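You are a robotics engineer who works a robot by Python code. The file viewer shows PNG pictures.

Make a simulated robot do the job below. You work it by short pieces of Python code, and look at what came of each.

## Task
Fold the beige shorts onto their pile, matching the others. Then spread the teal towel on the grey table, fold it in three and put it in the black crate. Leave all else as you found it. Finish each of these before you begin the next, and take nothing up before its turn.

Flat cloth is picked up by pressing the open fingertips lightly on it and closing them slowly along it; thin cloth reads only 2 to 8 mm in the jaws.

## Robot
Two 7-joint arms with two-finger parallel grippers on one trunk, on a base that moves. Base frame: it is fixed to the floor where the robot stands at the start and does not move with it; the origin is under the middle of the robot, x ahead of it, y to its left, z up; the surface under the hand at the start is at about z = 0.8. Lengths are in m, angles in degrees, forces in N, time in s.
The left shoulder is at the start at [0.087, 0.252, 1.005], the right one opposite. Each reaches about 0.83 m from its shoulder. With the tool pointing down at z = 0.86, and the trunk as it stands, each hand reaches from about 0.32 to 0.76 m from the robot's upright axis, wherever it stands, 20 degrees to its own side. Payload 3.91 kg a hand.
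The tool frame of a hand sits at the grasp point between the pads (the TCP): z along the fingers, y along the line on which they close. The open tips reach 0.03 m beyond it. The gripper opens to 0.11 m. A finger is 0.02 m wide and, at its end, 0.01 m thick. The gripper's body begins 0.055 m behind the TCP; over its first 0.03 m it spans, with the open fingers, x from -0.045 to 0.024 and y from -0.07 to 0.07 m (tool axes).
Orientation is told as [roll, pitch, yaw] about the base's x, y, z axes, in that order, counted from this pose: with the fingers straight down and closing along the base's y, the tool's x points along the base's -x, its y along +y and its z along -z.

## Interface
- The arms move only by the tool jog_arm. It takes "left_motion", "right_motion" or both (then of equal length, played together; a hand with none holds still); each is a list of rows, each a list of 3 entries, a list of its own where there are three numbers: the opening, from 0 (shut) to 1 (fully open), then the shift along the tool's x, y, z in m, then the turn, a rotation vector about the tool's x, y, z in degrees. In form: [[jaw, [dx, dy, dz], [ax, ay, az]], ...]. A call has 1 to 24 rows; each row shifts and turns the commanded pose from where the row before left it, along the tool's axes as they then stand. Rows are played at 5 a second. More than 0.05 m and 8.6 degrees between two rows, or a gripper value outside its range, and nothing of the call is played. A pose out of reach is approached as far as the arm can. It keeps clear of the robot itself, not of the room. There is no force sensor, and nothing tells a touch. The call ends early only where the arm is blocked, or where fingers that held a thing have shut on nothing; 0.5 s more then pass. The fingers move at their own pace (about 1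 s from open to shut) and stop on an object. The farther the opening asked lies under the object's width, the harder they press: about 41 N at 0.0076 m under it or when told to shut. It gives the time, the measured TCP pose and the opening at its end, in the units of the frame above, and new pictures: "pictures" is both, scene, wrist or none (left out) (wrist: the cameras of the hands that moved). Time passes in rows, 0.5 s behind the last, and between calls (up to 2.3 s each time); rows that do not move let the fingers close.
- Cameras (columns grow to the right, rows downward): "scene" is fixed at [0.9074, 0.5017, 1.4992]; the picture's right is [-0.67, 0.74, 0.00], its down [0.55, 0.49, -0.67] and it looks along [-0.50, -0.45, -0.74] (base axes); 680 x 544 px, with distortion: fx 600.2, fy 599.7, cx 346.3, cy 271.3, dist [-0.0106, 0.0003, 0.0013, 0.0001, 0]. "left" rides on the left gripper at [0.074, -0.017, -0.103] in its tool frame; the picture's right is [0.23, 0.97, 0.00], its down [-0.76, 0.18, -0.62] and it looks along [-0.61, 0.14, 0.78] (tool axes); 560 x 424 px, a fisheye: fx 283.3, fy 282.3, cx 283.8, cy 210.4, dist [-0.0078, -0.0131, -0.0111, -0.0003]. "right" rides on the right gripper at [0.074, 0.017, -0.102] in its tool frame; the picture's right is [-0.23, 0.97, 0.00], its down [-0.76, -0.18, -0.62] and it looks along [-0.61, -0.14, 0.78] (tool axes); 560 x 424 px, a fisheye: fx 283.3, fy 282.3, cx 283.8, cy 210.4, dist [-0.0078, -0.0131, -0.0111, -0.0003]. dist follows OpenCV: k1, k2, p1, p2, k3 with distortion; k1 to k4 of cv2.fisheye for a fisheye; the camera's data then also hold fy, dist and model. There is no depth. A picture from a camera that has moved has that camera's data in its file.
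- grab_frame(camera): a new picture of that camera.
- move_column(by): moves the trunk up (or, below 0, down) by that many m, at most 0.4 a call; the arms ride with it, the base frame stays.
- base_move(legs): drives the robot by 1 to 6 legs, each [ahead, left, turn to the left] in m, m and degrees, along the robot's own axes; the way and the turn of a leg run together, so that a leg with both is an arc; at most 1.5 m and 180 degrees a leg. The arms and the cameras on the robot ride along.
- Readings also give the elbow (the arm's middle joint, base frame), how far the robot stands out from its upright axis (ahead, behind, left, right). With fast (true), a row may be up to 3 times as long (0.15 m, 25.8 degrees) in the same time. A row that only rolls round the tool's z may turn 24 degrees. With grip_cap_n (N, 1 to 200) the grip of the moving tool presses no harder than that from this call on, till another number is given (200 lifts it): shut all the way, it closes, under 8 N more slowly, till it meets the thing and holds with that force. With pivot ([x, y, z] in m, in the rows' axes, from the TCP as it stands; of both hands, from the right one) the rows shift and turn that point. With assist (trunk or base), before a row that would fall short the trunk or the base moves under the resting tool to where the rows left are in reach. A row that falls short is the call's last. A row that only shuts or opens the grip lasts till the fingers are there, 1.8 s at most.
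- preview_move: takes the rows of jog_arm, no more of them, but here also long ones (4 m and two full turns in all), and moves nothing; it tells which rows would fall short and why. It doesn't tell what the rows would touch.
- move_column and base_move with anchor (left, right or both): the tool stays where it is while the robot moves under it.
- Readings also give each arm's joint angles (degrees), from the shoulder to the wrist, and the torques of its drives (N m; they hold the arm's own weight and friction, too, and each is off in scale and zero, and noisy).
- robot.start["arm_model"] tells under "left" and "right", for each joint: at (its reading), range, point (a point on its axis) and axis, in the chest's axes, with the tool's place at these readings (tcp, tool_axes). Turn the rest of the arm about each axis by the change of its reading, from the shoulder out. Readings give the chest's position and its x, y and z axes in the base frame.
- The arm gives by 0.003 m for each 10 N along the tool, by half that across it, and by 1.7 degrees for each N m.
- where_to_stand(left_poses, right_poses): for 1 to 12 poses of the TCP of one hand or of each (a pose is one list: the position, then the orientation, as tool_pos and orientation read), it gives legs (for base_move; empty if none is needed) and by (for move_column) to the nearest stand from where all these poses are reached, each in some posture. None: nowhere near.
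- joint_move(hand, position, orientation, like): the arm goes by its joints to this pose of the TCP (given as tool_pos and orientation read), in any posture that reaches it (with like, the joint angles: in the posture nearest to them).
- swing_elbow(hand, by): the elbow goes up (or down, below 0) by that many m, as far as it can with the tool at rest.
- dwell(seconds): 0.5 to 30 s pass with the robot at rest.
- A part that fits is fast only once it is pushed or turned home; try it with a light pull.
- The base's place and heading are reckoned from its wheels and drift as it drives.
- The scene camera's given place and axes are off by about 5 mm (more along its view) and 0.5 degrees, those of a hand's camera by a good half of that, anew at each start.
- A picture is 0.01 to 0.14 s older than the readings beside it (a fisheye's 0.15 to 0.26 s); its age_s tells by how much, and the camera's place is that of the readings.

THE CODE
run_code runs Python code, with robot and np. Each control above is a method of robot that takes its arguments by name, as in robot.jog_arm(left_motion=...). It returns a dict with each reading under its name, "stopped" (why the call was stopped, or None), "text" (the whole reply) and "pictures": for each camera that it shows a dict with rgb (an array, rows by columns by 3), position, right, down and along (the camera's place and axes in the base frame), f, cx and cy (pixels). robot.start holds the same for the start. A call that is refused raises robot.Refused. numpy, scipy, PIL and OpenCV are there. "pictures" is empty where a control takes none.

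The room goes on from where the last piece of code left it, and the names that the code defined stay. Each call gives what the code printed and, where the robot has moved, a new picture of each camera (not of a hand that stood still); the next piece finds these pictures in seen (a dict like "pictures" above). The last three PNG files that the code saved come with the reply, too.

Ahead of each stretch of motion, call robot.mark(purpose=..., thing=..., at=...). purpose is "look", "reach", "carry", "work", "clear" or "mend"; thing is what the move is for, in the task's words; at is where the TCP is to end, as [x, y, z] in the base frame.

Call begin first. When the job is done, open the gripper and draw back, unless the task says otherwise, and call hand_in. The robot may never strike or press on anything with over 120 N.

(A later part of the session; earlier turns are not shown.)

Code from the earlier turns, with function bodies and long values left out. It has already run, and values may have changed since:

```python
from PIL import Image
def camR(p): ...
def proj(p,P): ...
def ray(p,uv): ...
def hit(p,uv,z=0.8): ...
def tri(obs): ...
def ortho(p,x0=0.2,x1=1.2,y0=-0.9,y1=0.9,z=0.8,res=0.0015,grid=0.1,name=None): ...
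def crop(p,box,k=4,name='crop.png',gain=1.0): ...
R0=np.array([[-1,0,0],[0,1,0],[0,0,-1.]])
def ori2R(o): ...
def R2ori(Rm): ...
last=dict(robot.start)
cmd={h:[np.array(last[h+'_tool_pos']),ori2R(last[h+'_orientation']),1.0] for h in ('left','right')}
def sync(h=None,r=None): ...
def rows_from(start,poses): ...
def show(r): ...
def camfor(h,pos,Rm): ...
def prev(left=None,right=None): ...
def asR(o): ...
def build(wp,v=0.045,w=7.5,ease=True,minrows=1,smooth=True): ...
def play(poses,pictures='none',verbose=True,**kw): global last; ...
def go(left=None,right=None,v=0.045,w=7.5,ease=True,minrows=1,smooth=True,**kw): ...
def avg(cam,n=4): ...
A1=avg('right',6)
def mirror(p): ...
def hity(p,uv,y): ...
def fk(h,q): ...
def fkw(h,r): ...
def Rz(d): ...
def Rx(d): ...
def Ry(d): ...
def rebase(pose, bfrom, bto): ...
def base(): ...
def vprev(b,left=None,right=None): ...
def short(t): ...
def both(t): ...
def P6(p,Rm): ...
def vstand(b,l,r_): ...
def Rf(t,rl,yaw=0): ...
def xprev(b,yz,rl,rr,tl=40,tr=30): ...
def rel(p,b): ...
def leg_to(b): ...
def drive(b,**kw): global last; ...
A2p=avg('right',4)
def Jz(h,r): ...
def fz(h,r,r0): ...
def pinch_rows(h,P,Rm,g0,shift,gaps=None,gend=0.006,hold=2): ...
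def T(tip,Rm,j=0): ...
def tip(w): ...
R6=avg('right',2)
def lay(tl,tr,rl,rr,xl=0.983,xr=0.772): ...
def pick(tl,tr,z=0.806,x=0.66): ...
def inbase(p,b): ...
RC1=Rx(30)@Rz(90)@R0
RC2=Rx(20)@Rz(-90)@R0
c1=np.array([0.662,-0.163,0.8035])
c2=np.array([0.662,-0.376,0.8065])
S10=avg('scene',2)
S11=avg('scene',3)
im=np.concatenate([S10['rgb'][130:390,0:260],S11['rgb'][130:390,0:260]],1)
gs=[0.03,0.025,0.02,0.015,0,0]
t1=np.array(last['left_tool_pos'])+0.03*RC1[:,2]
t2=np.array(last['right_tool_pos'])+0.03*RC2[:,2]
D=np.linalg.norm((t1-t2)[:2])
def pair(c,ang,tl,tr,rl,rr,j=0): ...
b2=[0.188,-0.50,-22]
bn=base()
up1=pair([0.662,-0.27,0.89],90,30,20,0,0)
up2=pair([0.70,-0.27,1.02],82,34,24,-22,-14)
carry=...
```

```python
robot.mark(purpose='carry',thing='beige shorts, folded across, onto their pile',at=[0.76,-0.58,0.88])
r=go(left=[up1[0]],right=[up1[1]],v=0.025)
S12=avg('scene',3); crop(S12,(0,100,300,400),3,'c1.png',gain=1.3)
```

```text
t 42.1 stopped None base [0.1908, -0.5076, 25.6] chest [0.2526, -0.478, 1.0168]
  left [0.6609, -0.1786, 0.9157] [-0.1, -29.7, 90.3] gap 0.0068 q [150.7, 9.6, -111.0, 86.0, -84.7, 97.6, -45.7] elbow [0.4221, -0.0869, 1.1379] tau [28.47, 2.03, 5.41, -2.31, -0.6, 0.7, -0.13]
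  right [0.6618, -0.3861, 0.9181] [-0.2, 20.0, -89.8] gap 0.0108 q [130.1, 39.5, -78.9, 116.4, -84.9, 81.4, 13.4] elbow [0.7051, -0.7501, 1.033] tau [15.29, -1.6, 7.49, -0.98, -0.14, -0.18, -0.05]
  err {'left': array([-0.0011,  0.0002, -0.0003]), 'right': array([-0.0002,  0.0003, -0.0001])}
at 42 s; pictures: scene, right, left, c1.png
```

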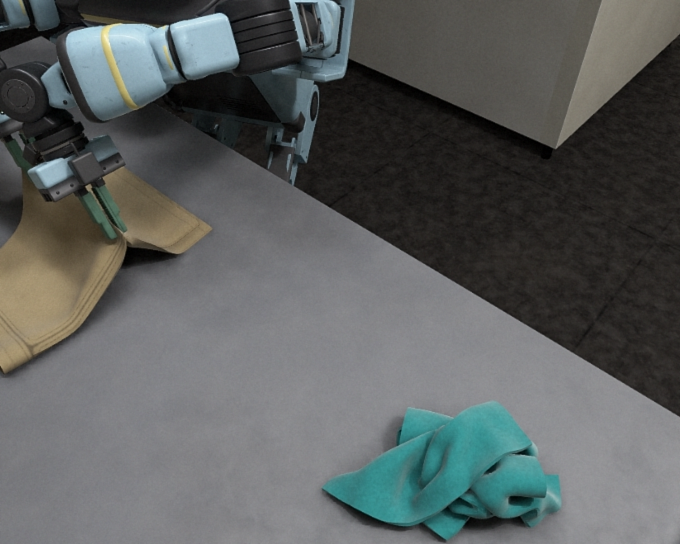

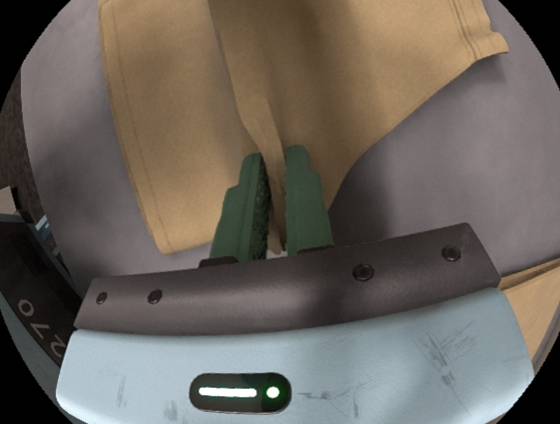

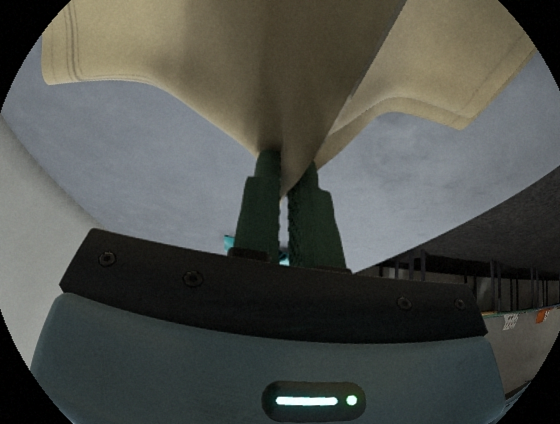

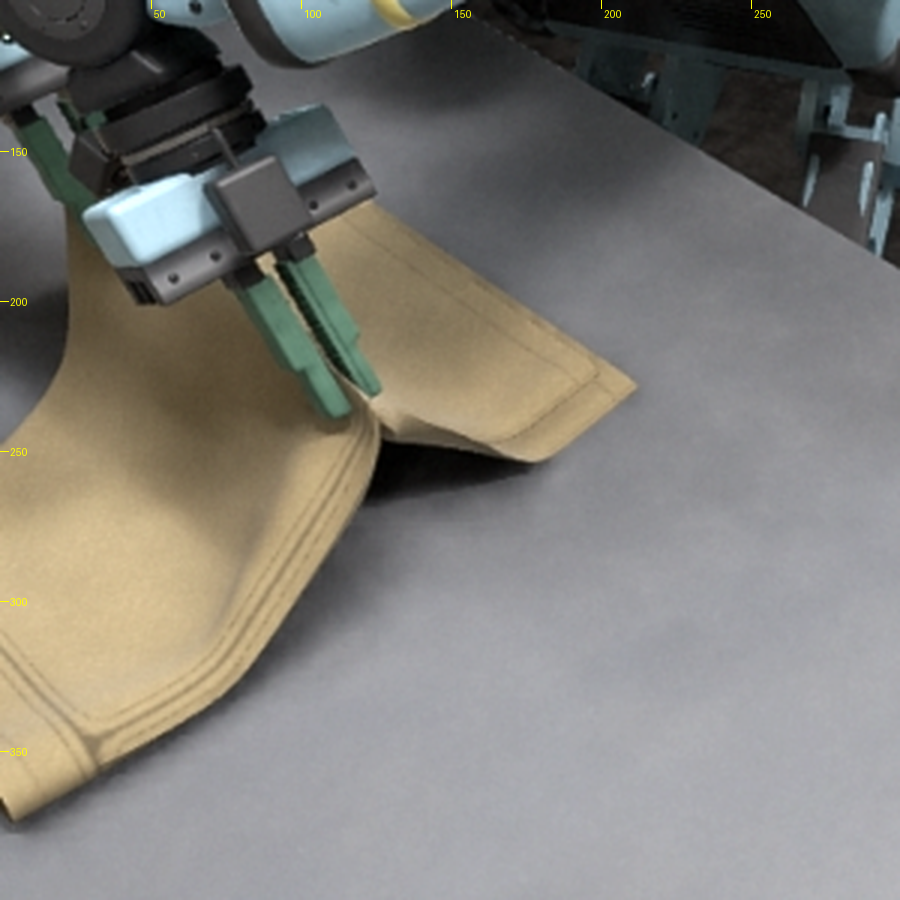

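```python
up2=pair([0.69,-0.27,1.03],85,34,24,-20,-12)
up3=pair([0.76,-0.255,1.10],70,38,27,-45,-28)
t=prev([up2[0],up3[0],carry[0]],[up2[1],up3[1],carry[1]]); print(t)
if 'every row' in t:
    r=go(left=[up2[0],up3[0],carry[0]],right=[up2[1],up3[1],carry[1]],v=0.03,w=6)
```

```text
every row is in reach
t 45.7 stopped None base [0.1907, -0.5076, 25.6] chest [0.2526, -0.4782, 1.0169]
  left [0.8912, -0.1639, 1.1288] [-69.2, -17.9, 89.3] gap 0.0062 q [143.5, 9.5, -86.9, 57.9, -120.1, 45.6, -65.2] elbow [0.4321, -0.0841, 1.1101] tau [33.12, 2.14, 6.16, -0.62, -0.82, -0.62, -0.13]
  right [0.7625, -0.3254, 1.1403] [44.0, 22.5, -108.9] gap 0.007 q [159.1, 14.6, -88.7, 85.1, -107.4, 103.2, 26.6] elbow [0.647, -0.629, 1.188] tau [16.89, 0.96, 6.49, -3.19, -0.96, -0.02, 0.08]
  err {'left': array([-0.0007, -0.0005, -0.0013]), 'right': array([-0.0003,  0.0002,  0.0004])}
at 46 s; pictures: scene, right, left
```

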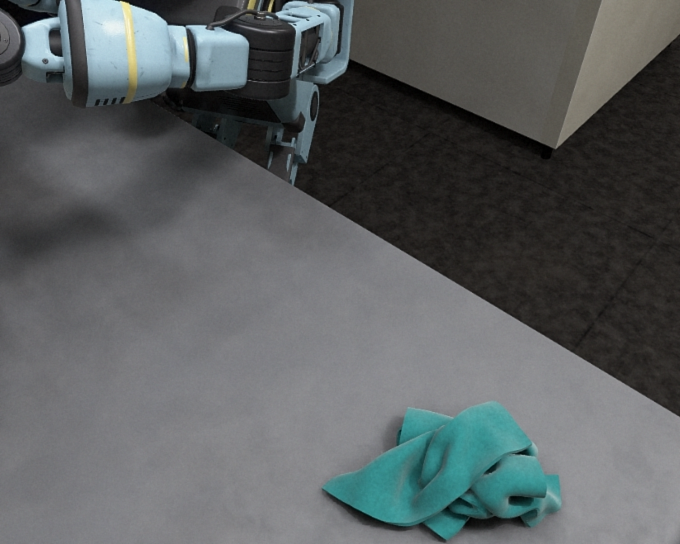

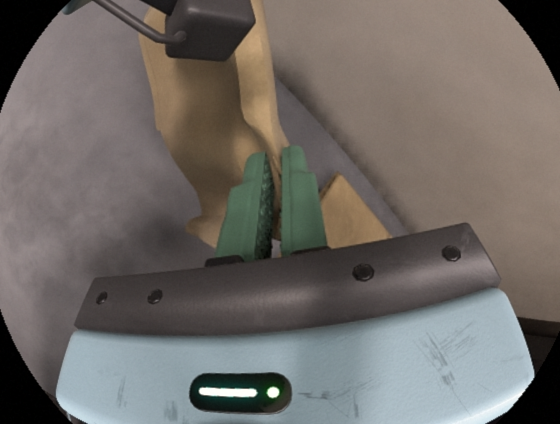

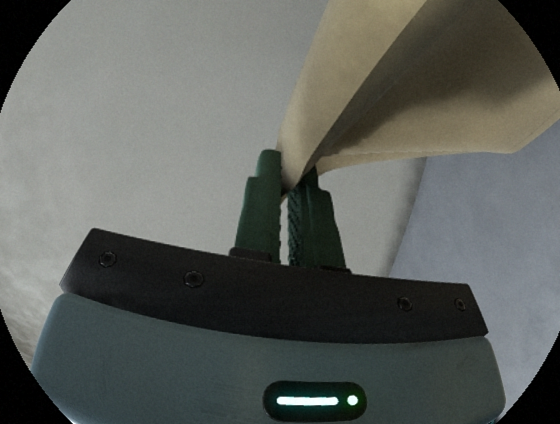

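```python
L13=avg('left',4); R13=avg('right',4)
pile=np.array([[1.025,-0.56,0.835],[1.02,-0.83,0.83],[0.83,-0.83,0.83],[0.735,-0.76,0.82],[0.755,-0.56,0.835]])
print(proj(R13,pile).round())
tl_=tip(cmd['left']); tr_=tip(cmd['right']); print(tl_,tr_)
for nm,p in (('L',L13),('R',R13)):
    print(nm,'hang L',proj(p,[tl_-[0,0,d] for d in (0,.1,.18,.25,.32)]).round().tolist(),'hang R',proj(p,[tr_-[0,0,d] for d in (0,.1,.18,.25,.32)]).round().tolist())
crop(R13,(100,0,420,270),4,'c1.png',gain=1.4); crop(L13,(250,0,560,220),4,'c2.png',gain=1.6)
```

```text
[[345. 174.]
 [400. 245.]
 [369. 311.]
 [331. 335.]
 [277. 290.]]
[ 0.92001255 -0.16050438  1.12      ] [ 0.78523402 -0.32458645  1.12      ]
L hang L [[283.0, 166.0], [421.0, 134.0], [482.0, 123.0], [514.0, 118.0], [535.0, 115.0]] hang R [[-1000.0, -1000.0], [-1000.0, -1000.0], [-1000.0, -1000.0], [-1000.0, -1000.0], [-1000.0, -1000.0]]
R hang L [[232.0, -78.0], [190.0, -15.0], [172.0, 24.0], [162.0, 50.0], [155.0, 70.0]] hang R [[283.0, 167.0], [220.0, 182.0], [196.0, 188.0], [183.0, 191.0], [174.0, 194.0]]
at 49 s; pictures: c1.png, c2.png
```

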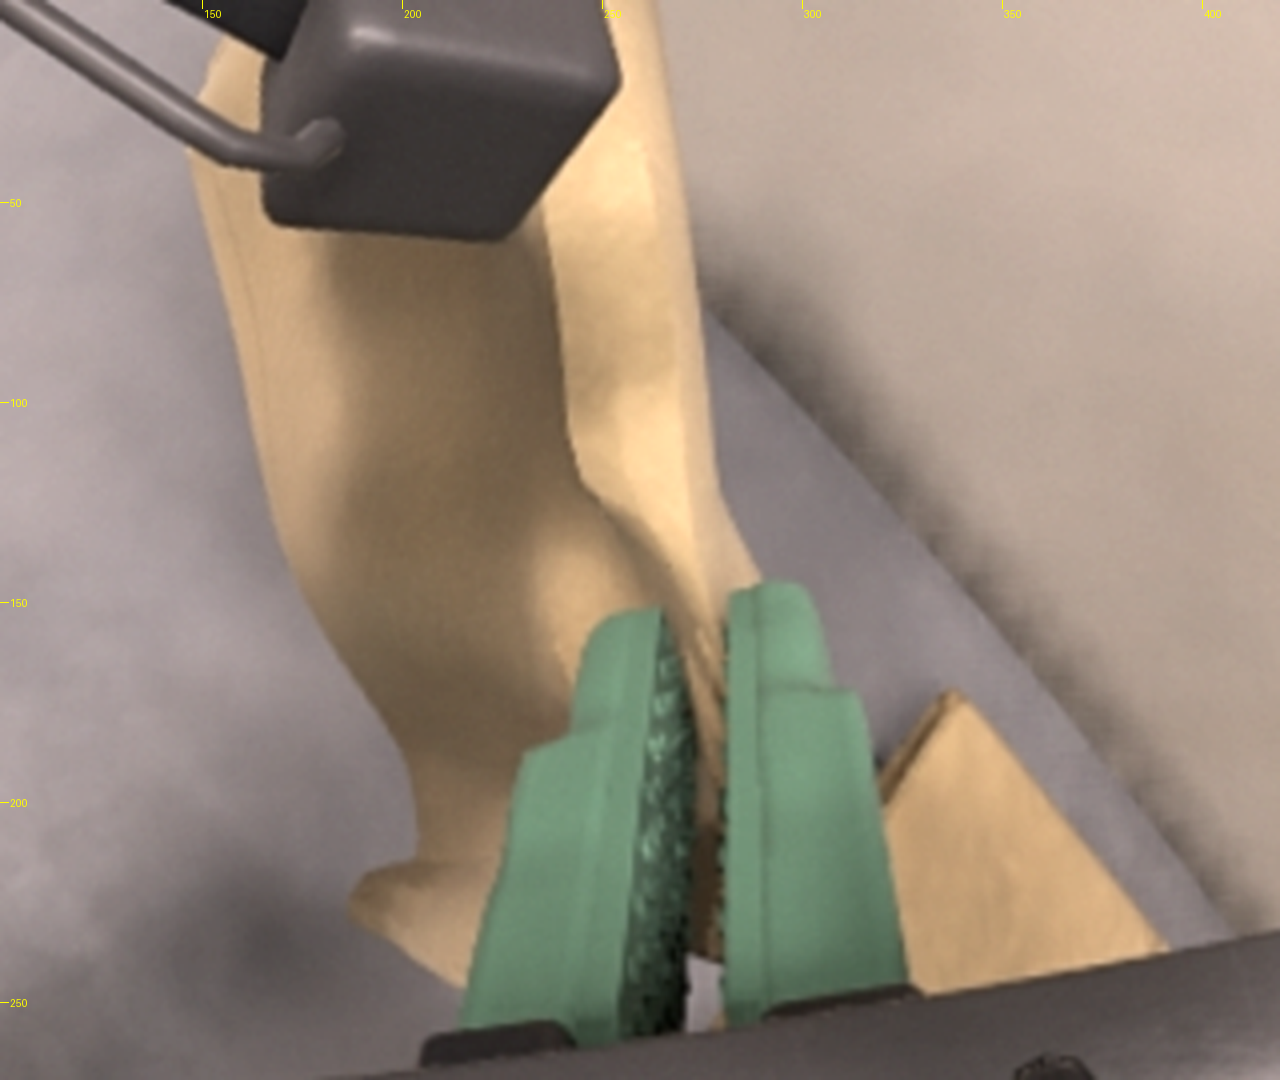

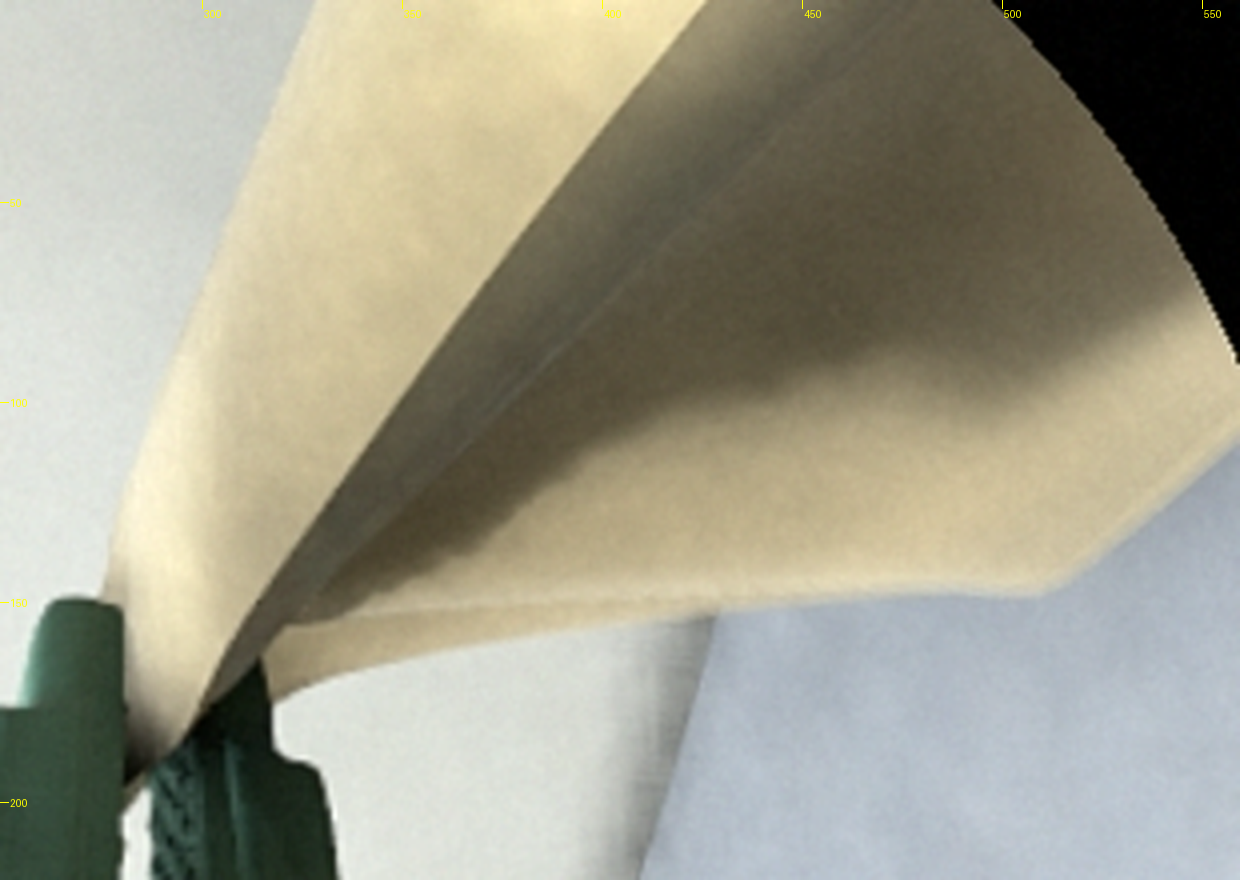

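```python
print('corner',hit(R13,(337.5,171.5),0.835).round(3),'far edge pt',hit(R13,(391,236),0.832).round(3),'wall',hit(R13,(277,79)).round(3),hit(R13,(408,233)).round(3),'wall L',hit(L13,(428,155)).round(3))
print(tri([(R13,(337.5,171.5)),(A2p,(294,116)),(A1,(385,171))]))
print('R6 corner',hit(R6,(143,268),0.835).round(3))
ortho(R13,0.65,1.15,-0.9,-0.3,z=0.835,res=0.0008,grid=0.05,name='o1.png');
ortho(R6,0.65,1.15,-0.9,-0.3,z=0.835,res=0.0008,grid=0.05,name='o2.png');
```

```text
corner [ 1.013 -0.541  0.835] far edge pt [ 1.014 -0.777  0.832] wall [ 1.086 -0.333  0.8  ] [ 1.091 -0.883  0.8  ] wall L [1.084 0.007 0.8  ]
(array([ 1.02806851, -0.5642807 ,  0.82618641]), [7.3, 2.9, 5.5])
R6 corner [ 0.986 -0.545  0.835]
at 49 s; pictures: o1.png, o2.png
```

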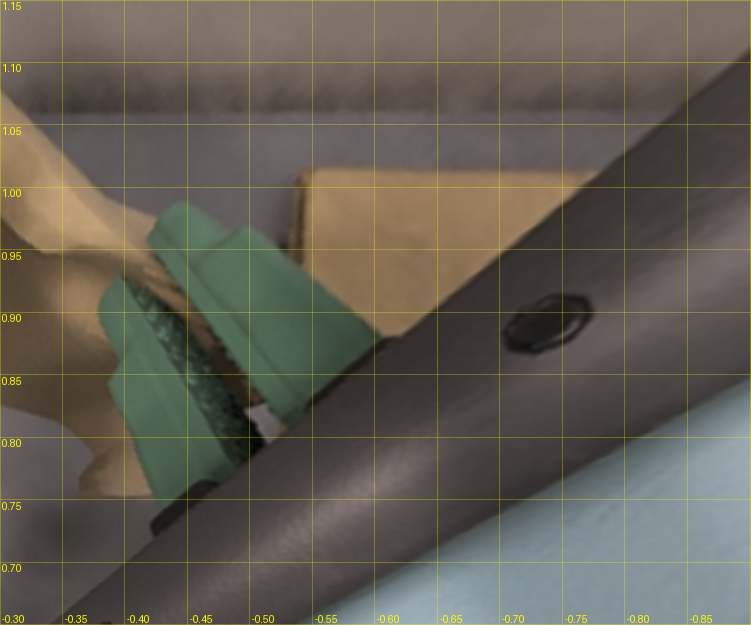

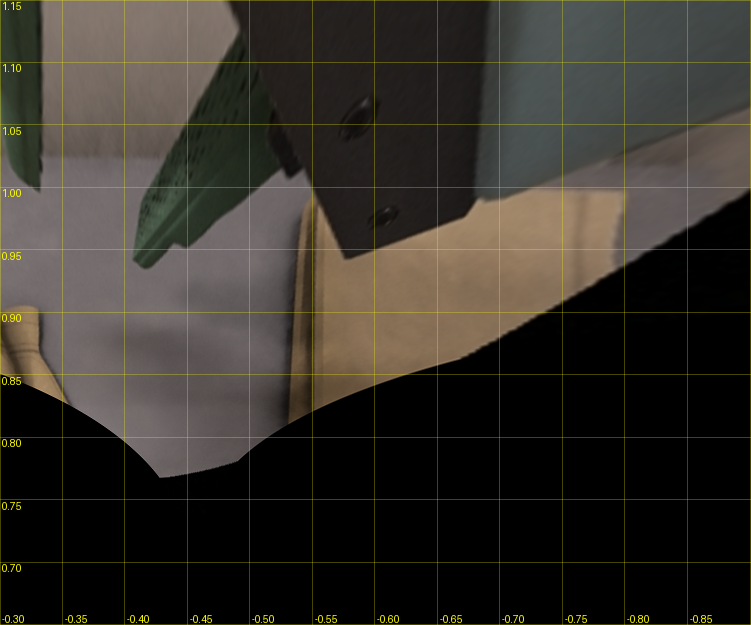

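```python
r=drive([0.186,-0.49,-22])
L14=avg('left',3); R14=avg('right',3); S14=avg('scene',2)
print(tip(cmd['left']),tip(cmd['right']))
ortho(R14,0.55,1.15,-1.1,-0.4,z=0.828,res=0.0008,grid=0.05,name='o1.png');
ortho(L14,0.55,1.15,-1.1,-0.4,z=0.828,res=0.0008,grid=0.05,name='o2.png');
```

```text
leg [-4.00e-03  1.80e-02 -4.76e+01] took 5.799999999999997
t 51.5 stopped None base [0.1844, -0.4907, -22.1] chest [0.2491, -0.5177, 1.017]
  left [0.9126, -0.7761, 1.1289] [-69.3, -17.5, 41.8] gap 0.0061 q [143.5, 9.5, -86.8, 57.9, -120.0, 45.5, -65.0] elbow [0.661, -0.384, 1.1098] tau [33.02, 2.1, 6.1, -0.71, -0.76, -0.5, -0.09]
  right [0.7062, -0.7904, 1.1398] [44.0, 22.5, -156.4] gap 0.0066 q [159.0, 14.7, -88.7, 85.3, -107.4, 103.1, 26.6] elbow [0.4039, -0.9111, 1.1881] tau [16.98, 0.98, 6.52, -3.13, -0.92, 0.06, 0.03]
[ 0.93368226 -0.79489512  1.11878655] [ 0.72211085 -0.80619054  1.1198625 ]
at 53 s; pictures: scene, right, left, o1.png, o2.png
```

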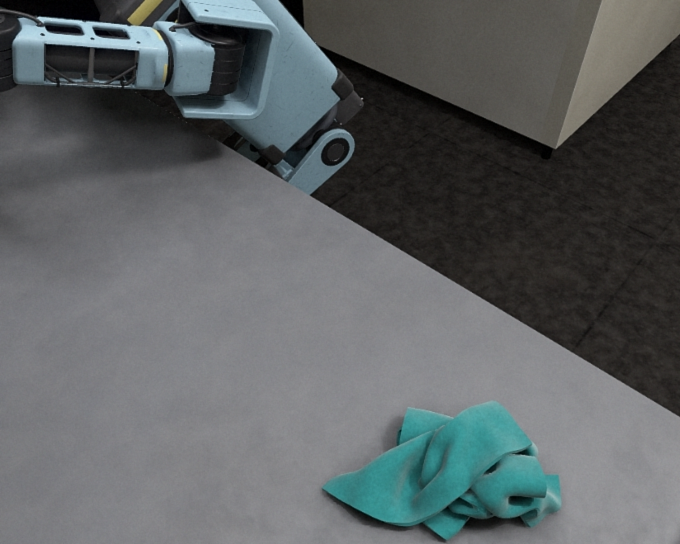

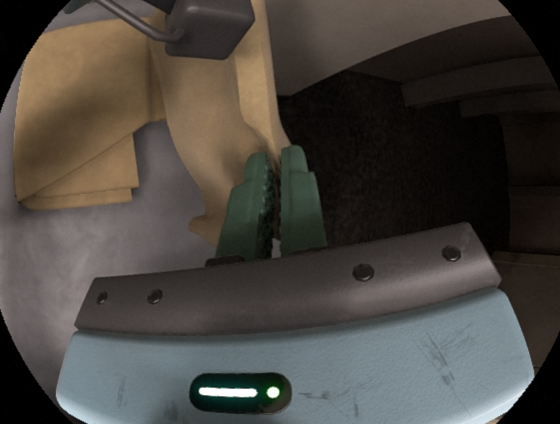

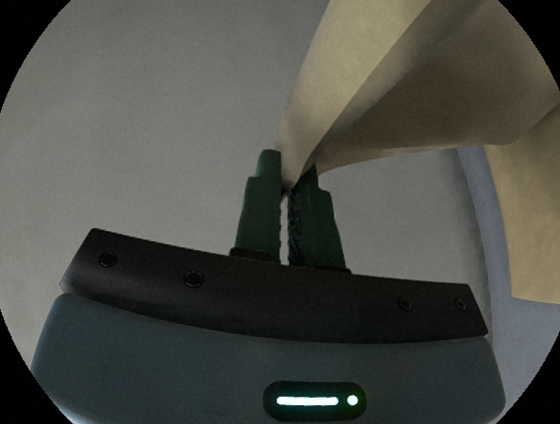

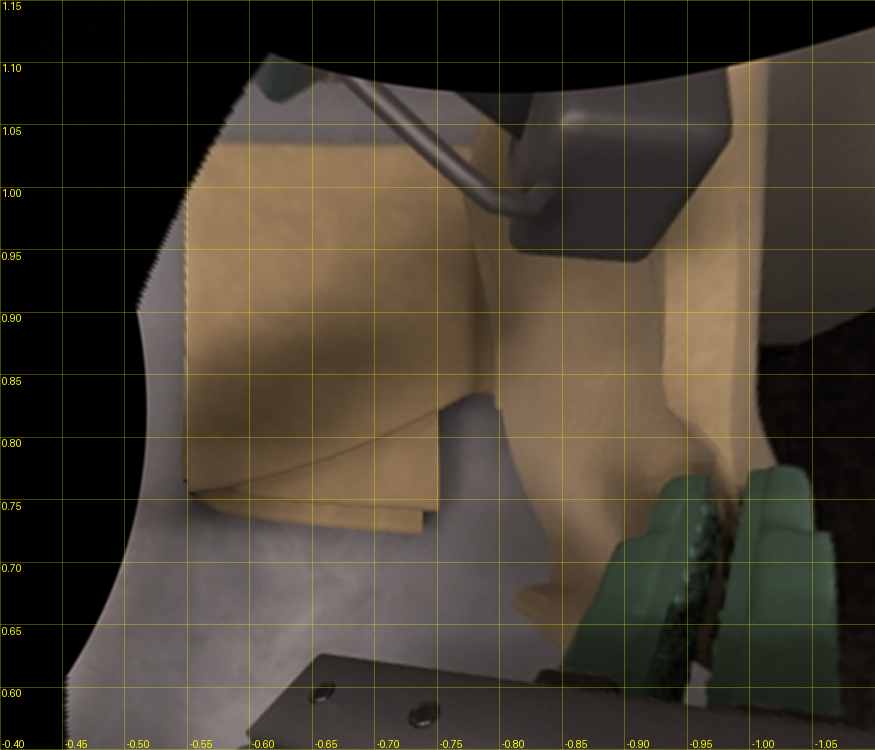

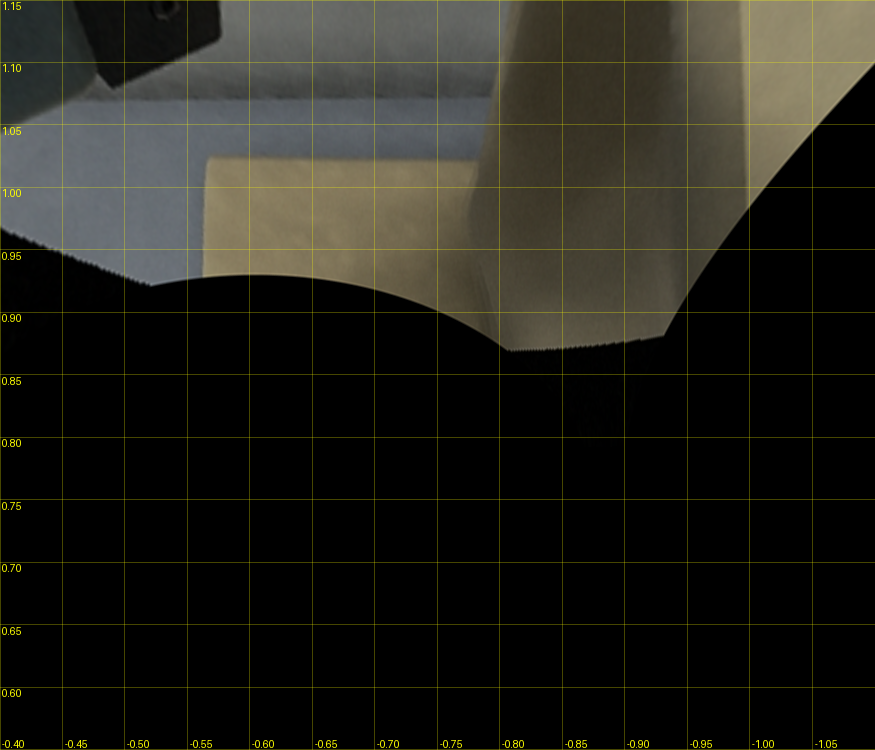

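```python
def onsphere(p,uv,c,R_):
    r=ray(p,uv); o=p['position']-c; b=r@o; d=b*b-(o@o-R_*R_)
    return p['position']+(-b+np.sqrt(max(d,0)))*r
tl_=tip(cmd['left']); tr_=tip(cmd['right'])
for uv in [(187,228),(203,212),(200,190),(172,140),(160,90),(147,35)]:
    r=ray(R14,uv); X=R14['position']+r*(0.94-R14['position'][2])/r[2]; print(uv,X.round(3),np.linalg.norm(X-tr_).round(3))
print(onsphere(R14,(187,228),tr_,0.192).round(3),tr_.round(3))
print('inner hem',onsphere(L14,(513,148),tl_,0.18).round(3),tl_.round(3))
crop(R14,(120,100,320,270),5,'c1.png',gain=1.8)
tl,tr=42,30
def laypath(xc=0.884,ye=-0.580):
    ys=[ye-0.252,ye-0.19,ye-0.10,ye]; zs=[1.095,1.042,0.952,0.856]
    return [pair([xc,y,z],0,tl-6*k,tr-6*k,-68+(-35+68)*k,-40+(-10+40)*k) for y,z,k in zip(ys,zs,[0,.25,.6,1])]
lp=laypath(); print(prev([w[0] for w in lp],[w[1] for w in lp]))
```

```text
(187, 228) [ 0.681 -0.788  0.94 ] 0.185
(203, 212) [ 0.695 -0.81   0.94 ] 0.182
(200, 190) [ 0.72  -0.811  0.94 ] 0.18
(172, 140) [ 0.779 -0.787  0.94 ] 0.19
(160, 90) [ 0.84  -0.778  0.94 ] 0.217
(147, 35) [ 0.918 -0.763  0.94 ] 0.269
[ 0.68  -0.79   0.933] [ 0.722 -0.806  1.12 ]
inner hem [ 0.909 -0.766  0.943] [ 0.934 -0.795  1.119]
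every row is in reach
at 53 s; pictures: scene, c1.png
```

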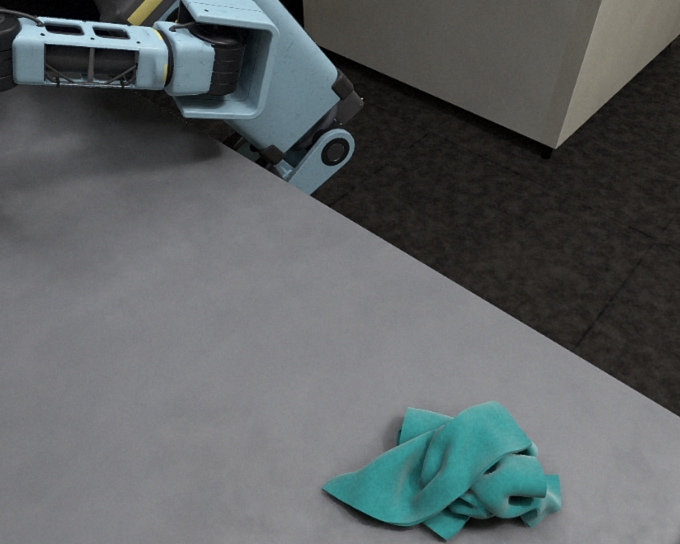

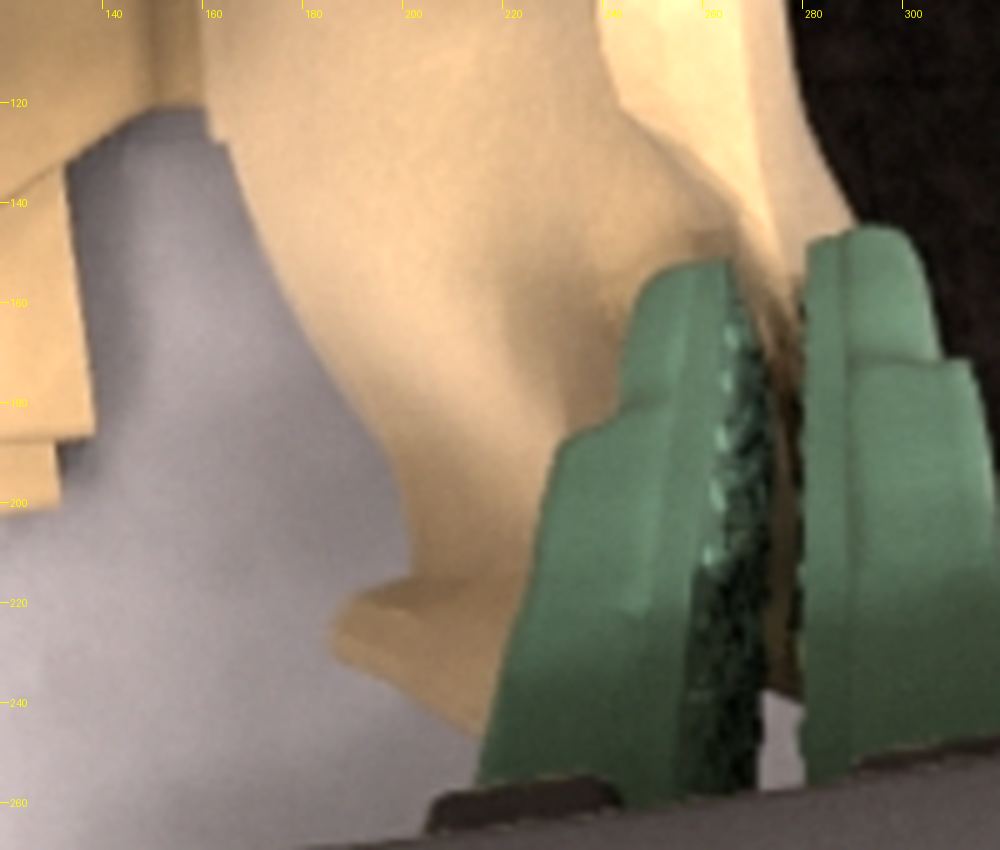

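```python
def laypath(xc=0.885,y0=-0.853,ye=-0.580,rl0=-72,tl=42,tr=30):
    ys=[y0+0.012,y0,-0.795,-0.69,ye]; zs=[1.108,1.082,1.018,0.935,0.856]
    ks=[0,0,.25,.6,1]; xs=[xc-0.012,xc,xc,xc,xc]
    return [pair([x,y,z],0,tl-6*k,tr-6*k,rl0+(-35-rl0)*k,-40+(-10+40)*k) for x,y,z,k in zip(xs,ys,zs,ks)]
for y0,rl0,tl in ((-0.853,-72,42),(-0.853,-78,42),(-0.853,-75,46),(-0.845,-75,42)):
    lp=laypath(y0=y0,rl0=rl0,tl=tl); print(y0,rl0,tl,both(prev([w[0] for w in lp],[w[1] for w in lp])))
```

```text
-0.853 -72 42 left r2  meet the robot's body 0.011/0.0
-0.853 -78 42 ok
-0.853 -75 46 ok
-0.845 -75 42 ok
at 53 s; pictures: scene
```

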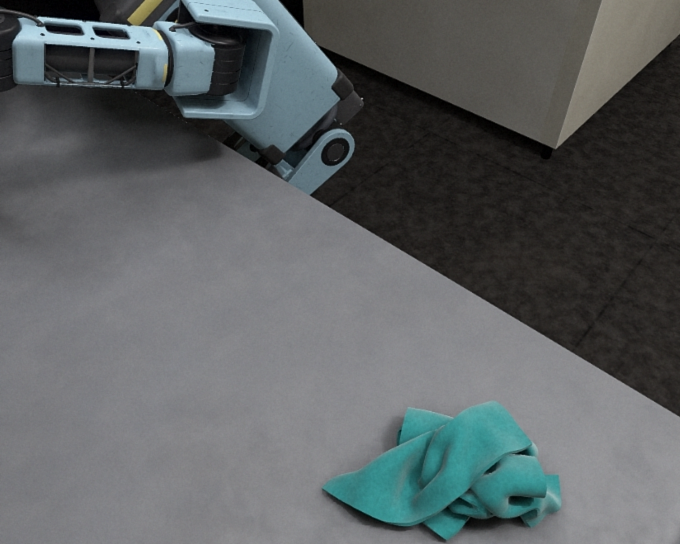

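```python
lp=laypath(y0=-0.85,rl0=-78,tl=43)
print(both(prev([w[0] for w in lp],[w[1] for w in lp])))
r=go(left=[w[0] for w in lp[:3]],right=[w[1] for w in lp[:3]],v=0.018,w=5)
L15=avg('left',2); R15=avg('right',2)
crop(R15,(0,0,340,280),3,'c1.png',gain=1.6); crop(L15,(260,0,560,330),3,'c2.png',gain=1.6)
```

```text
ok
t 56.0 stopped None base [0.1844, -0.4907, -22.1] chest [0.2492, -0.5176, 1.017]
  left [0.9712, -0.7738, 1.0267] [-72.9, -14.8, 39.3] gap 0.006 q [131.5, 9.9, -86.9, 49.8, -121.6, 28.3, -70.5] elbow [0.675, -0.3869, 1.0421] tau [35.18, 0.37, 5.77, 0.45, -0.55, -0.5, -0.14]
  right [0.7645, -0.7803, 1.0403] [36.0, 23.6, -163.4] gap 0.0065 q [148.0, 9.3, -91.2, 77.4, -111.2, 96.5, 33.2] elbow [0.4469, -0.8952, 1.1319] tau [18.55, 1.04, 6.93, -2.42, -0.72, 0.19, 0.07]
  err {'left': array([-0.0001,  0.0005,  0.    ]), 'right': array([-0.    ,  0.0005,  0.0001])}
at 57 s; pictures: scene, right, left, c1.png, c2.png
```

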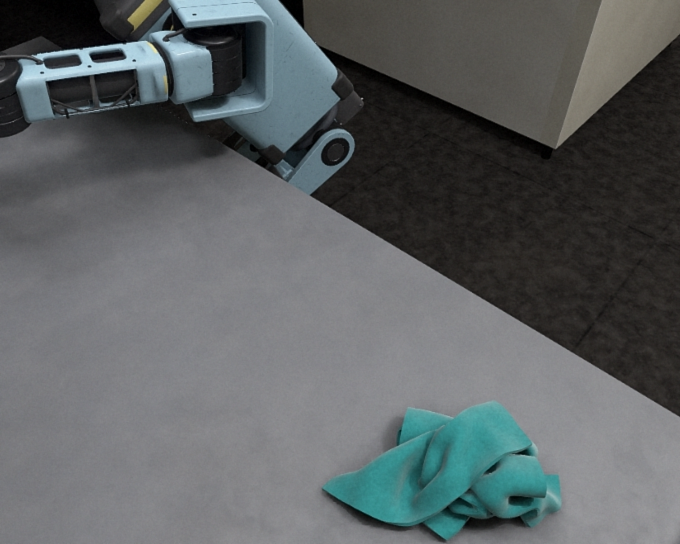

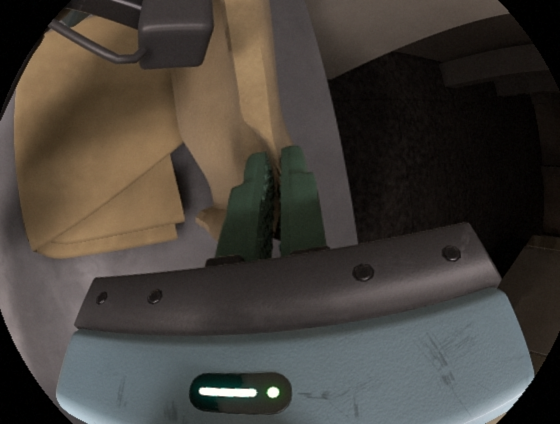

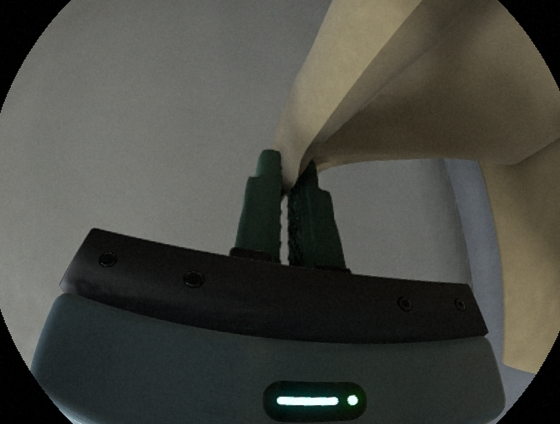

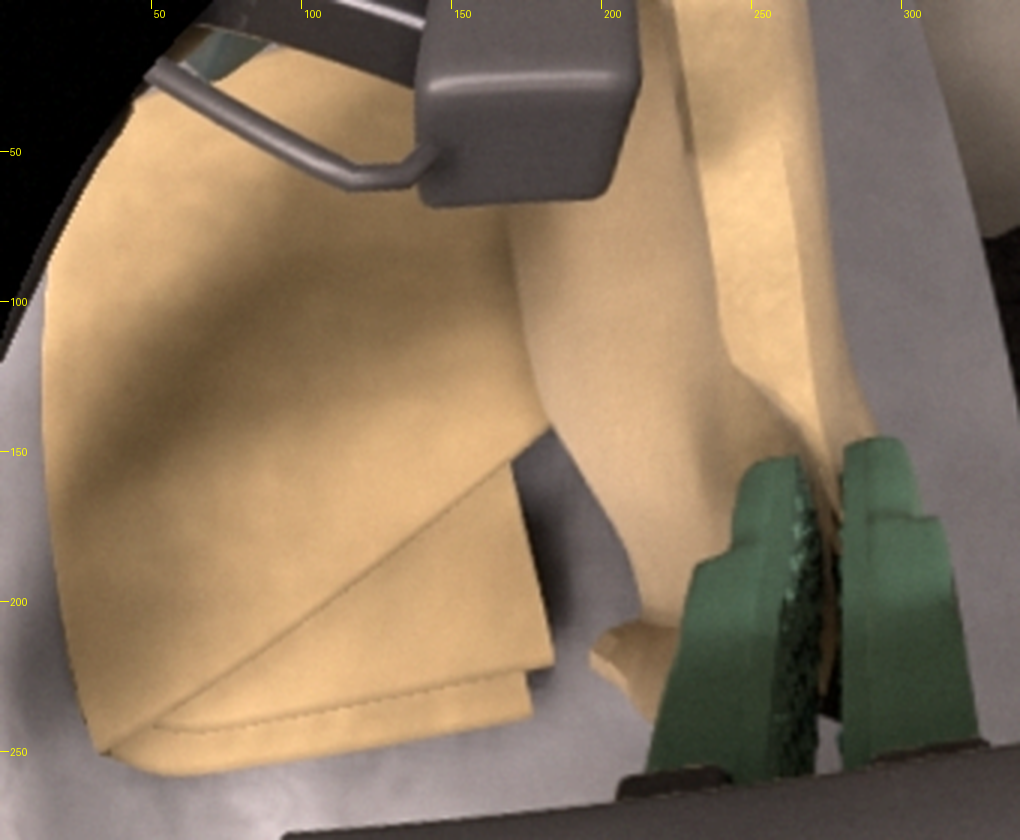

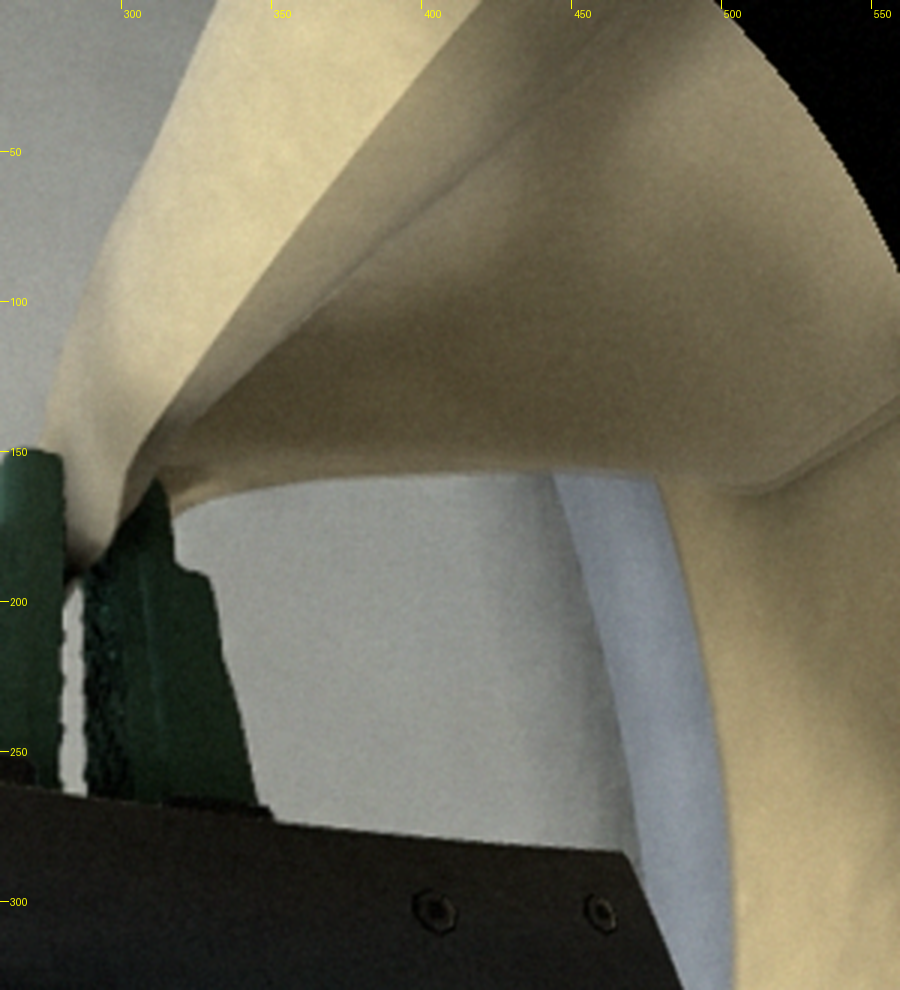

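```python
r=go(left=[w[0] for w in lp[3:]],right=[w[1] for w in lp[3:]],v=0.02,w=5)
L16=avg('left',2); R16=avg('right',2)
ortho(R16,0.6,1.1,-0.95,-0.45,z=0.842,res=0.0007,grid=0.05,name='o1.png');
ortho(L16,0.6,1.1,-0.95,-0.45,z=0.842,res=0.0007,grid=0.05,name='o2.png');
```

```text
t 60.0 stopped None base [0.1844, -0.4907, -22.1] chest [0.2491, -0.5177, 1.0162]
  left [0.9726, -0.5668, 0.8758] [-41.3, -29.5, 23.5] gap 0.0057 q [130.5, 38.1, -99.1, 78.1, -112.5, 41.9, -92.9] elbow [0.6849, -0.2252, 1.0241] tau [29.73, 0.05, 6.78, -0.48, -0.5, -0.16, -0.15]
  right [0.7658, -0.5752, 0.8839] [11.2, 23.8, -175.4] gap 0.0062 q [132.2, -11.1, -89.5, 68.8, -109.3, 87.0, 56.3] elbow [0.501, -0.7901, 1.0419] tau [17.69, -0.91, 7.26, -0.66, -0.16, -0.38, 0.01]
  err {'left': array([-0.0005, -0.0005,  0.0002]), 'right': array([-0.0008,  0.    ,  0.0009])}
at 60 s; pictures: scene, right, left, o1.png, o2.png
```

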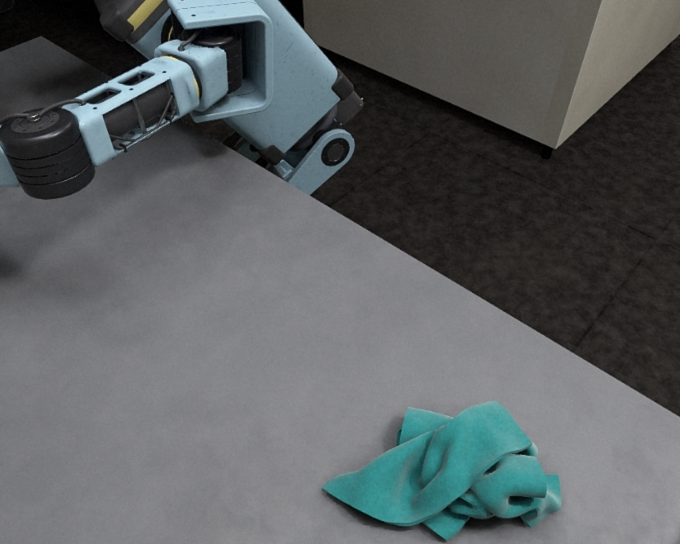

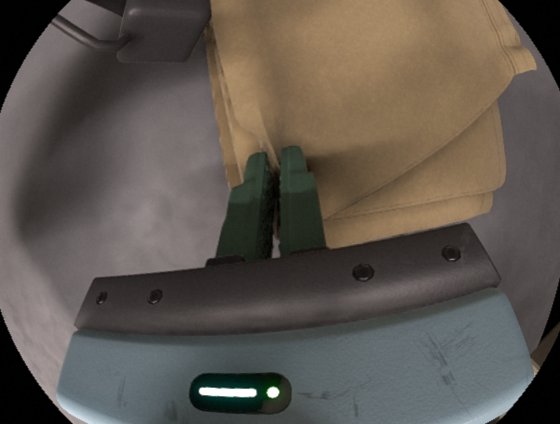

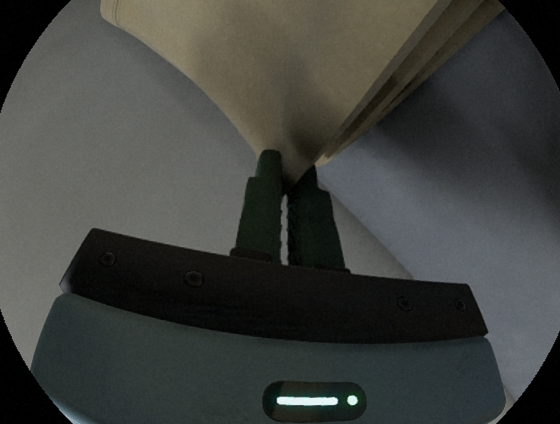

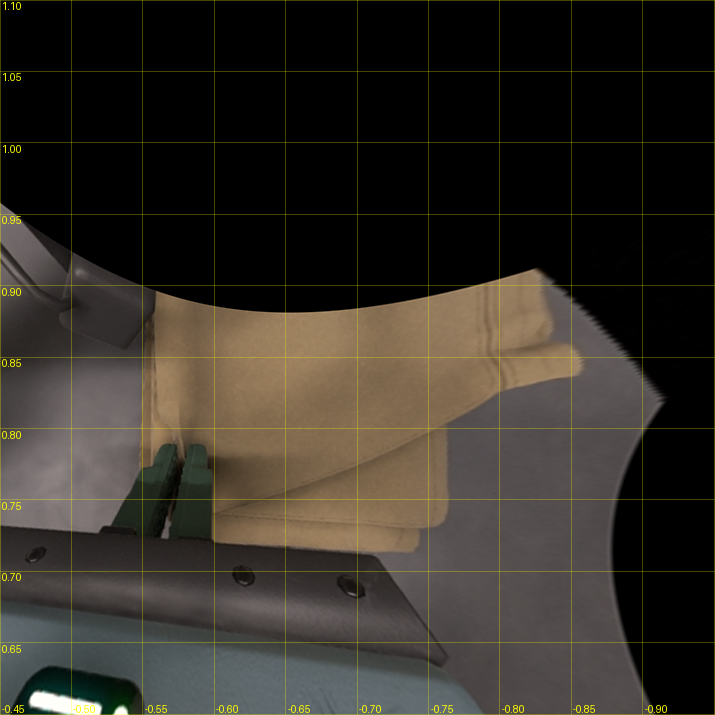

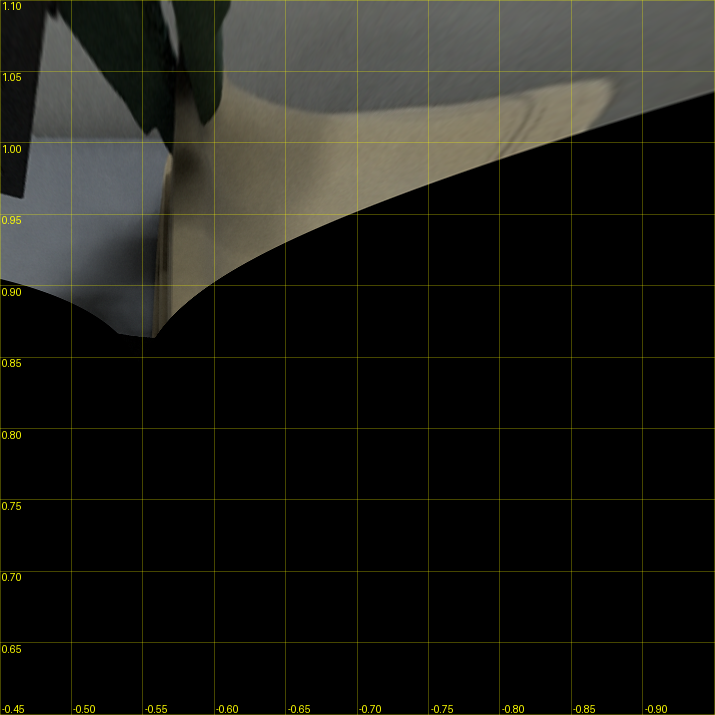

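```python
robot.mark(purpose='clear',thing='beige shorts on their pile',at=[0.74,-0.60,1.03])
cl,cr=cmd['left'],cmd['right']
o1=[(cl[0]+[0,0.004,0.008],cl[1],.25)]; o2=[(cr[0]+[0,0.002,0.004],cr[1],.25)]
l=[(cl[0]+[-0.02,0.025,0.045],cl[1],.3),([0.85,-0.40,1.02],Rf(25,-25),.5)]
r_=[(cr[0]+[-0.008,0.012,0.045],cr[1],.3),([0.735,-0.64,1.03],Rz(-95)@Ry(-5)@R0,.8)]
r_=[(cr[0]+[-0.008,0.012,0.045],cr[1],.3),([0.78,-0.70,1.03],Rz(-100)@Ry(0)@R0,.9)]
t=prev(o1+l,o2+r_); print(t)
c=camfor('right',r_[-1][0],r_[-1][1]); print(c['position'],proj(c,pile).round())
```

```text
right hand would fall short: row 2, 3 (row 2: the arm would meet the robot's body; short by 0.009 m and 0.0 degrees; no clear posture reaches the last pose from here; it does with the base 0.1 m ahead and 0.0 to the left; it does with the tool turned by [17.0, -25.0, 0.0] degrees about the base axes; with assist the robot looks for a place from which the rows are in reach)
[ 0.80935234 -0.6312666   1.13243871] [[438. -62.]
 [485. 129.]
 [361. 169.]
 [269. 145.]
 [205. -12.]]
at 60 s; pictures: scene
```

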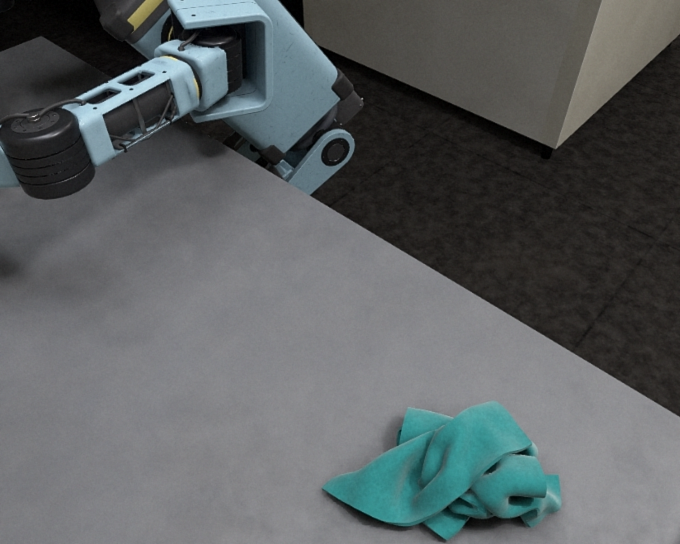

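```python
o2=[(cr[0]+[0,0.0,0.004],cr[1],.25)]
l=[(cl[0]+[-0.02,0.025,0.045],cl[1],.3),([0.82,-0.42,1.0],Rz(-5)@Ry(-20)@R0,.5),([0.72,-0.42,1.02],Rz(-15)@Ry(-12)@R0,.6)]
r_=[(cr[0]+[-0.008,-0.002,0.045],Rf(24,-2,180),.3),([0.75,-0.69,1.0],Rz(-100)@R0,.6),([0.74,-0.72,1.04],Rz(-18)@Ry(-8)@R0,.9)]
t=prev(o1+l,o2+r_); print(t)
c=camfor('right',r_[-1][0],r_[-1][1]); print(c['position'],proj(c,pile).round())
if 'every row' in t:
    go(left=o1,right=o2,minrows=2,verbose=False)
    r=go(left=l,right=r_,v=0.03,w=8.2)
    R17=avg('right',4); L17=avg('left',4)
    crop(R17,(130,20,480,270),3,'c1.png',gain=1.3)
    ortho(R17,0.6,1.1,-0.95,-0.45,z=0.842,res=0.0007,grid=0.05,name='o1.png');
    crop(L17,(0,60,260,330),4,'c2.png',gain=1.5)
```

```text
every row is in reach
[ 0.66313531 -0.6771808   1.13131191] [[457. 180.]
 [309. 237.]
 [243. 162.]
 [245.  74.]
 [415.  16.]]
t 66.3 stopped None base [0.1844, -0.4907, -22.1] chest [0.249, -0.5177, 1.0172]
  left [0.7197, -0.4195, 1.0196] [0.0, -12.2, -14.7] gap 0.066 q [156.5, 55.4, -91.1, 114.3, -74.9, 100.0, -113.1] elbow [0.624, -0.12, 1.115] tau [18.97, -4.2, 5.2, -1.98, -0.17, 0.14, -0.13]
  right [0.7395, -0.7202, 1.0401] [-0.1, -8.0, -17.9] gap 0.0975 q [144.6, 2.5, -79.3, 57.6, -86.1, 104.9, -127.3] elbow [0.4672, -0.86, 1.1201] tau [19.81, 0.17, 6.25, -1.15, -0.04, 0.02, 0.01]
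  err {'left': array([-0.0003,  0.0005, -0.0004]), 'right': array([-0.0005, -0.0002,  0.0001])}
at 66 s; pictures: scene, right, left, c1.png, o1.png, c2.png
```

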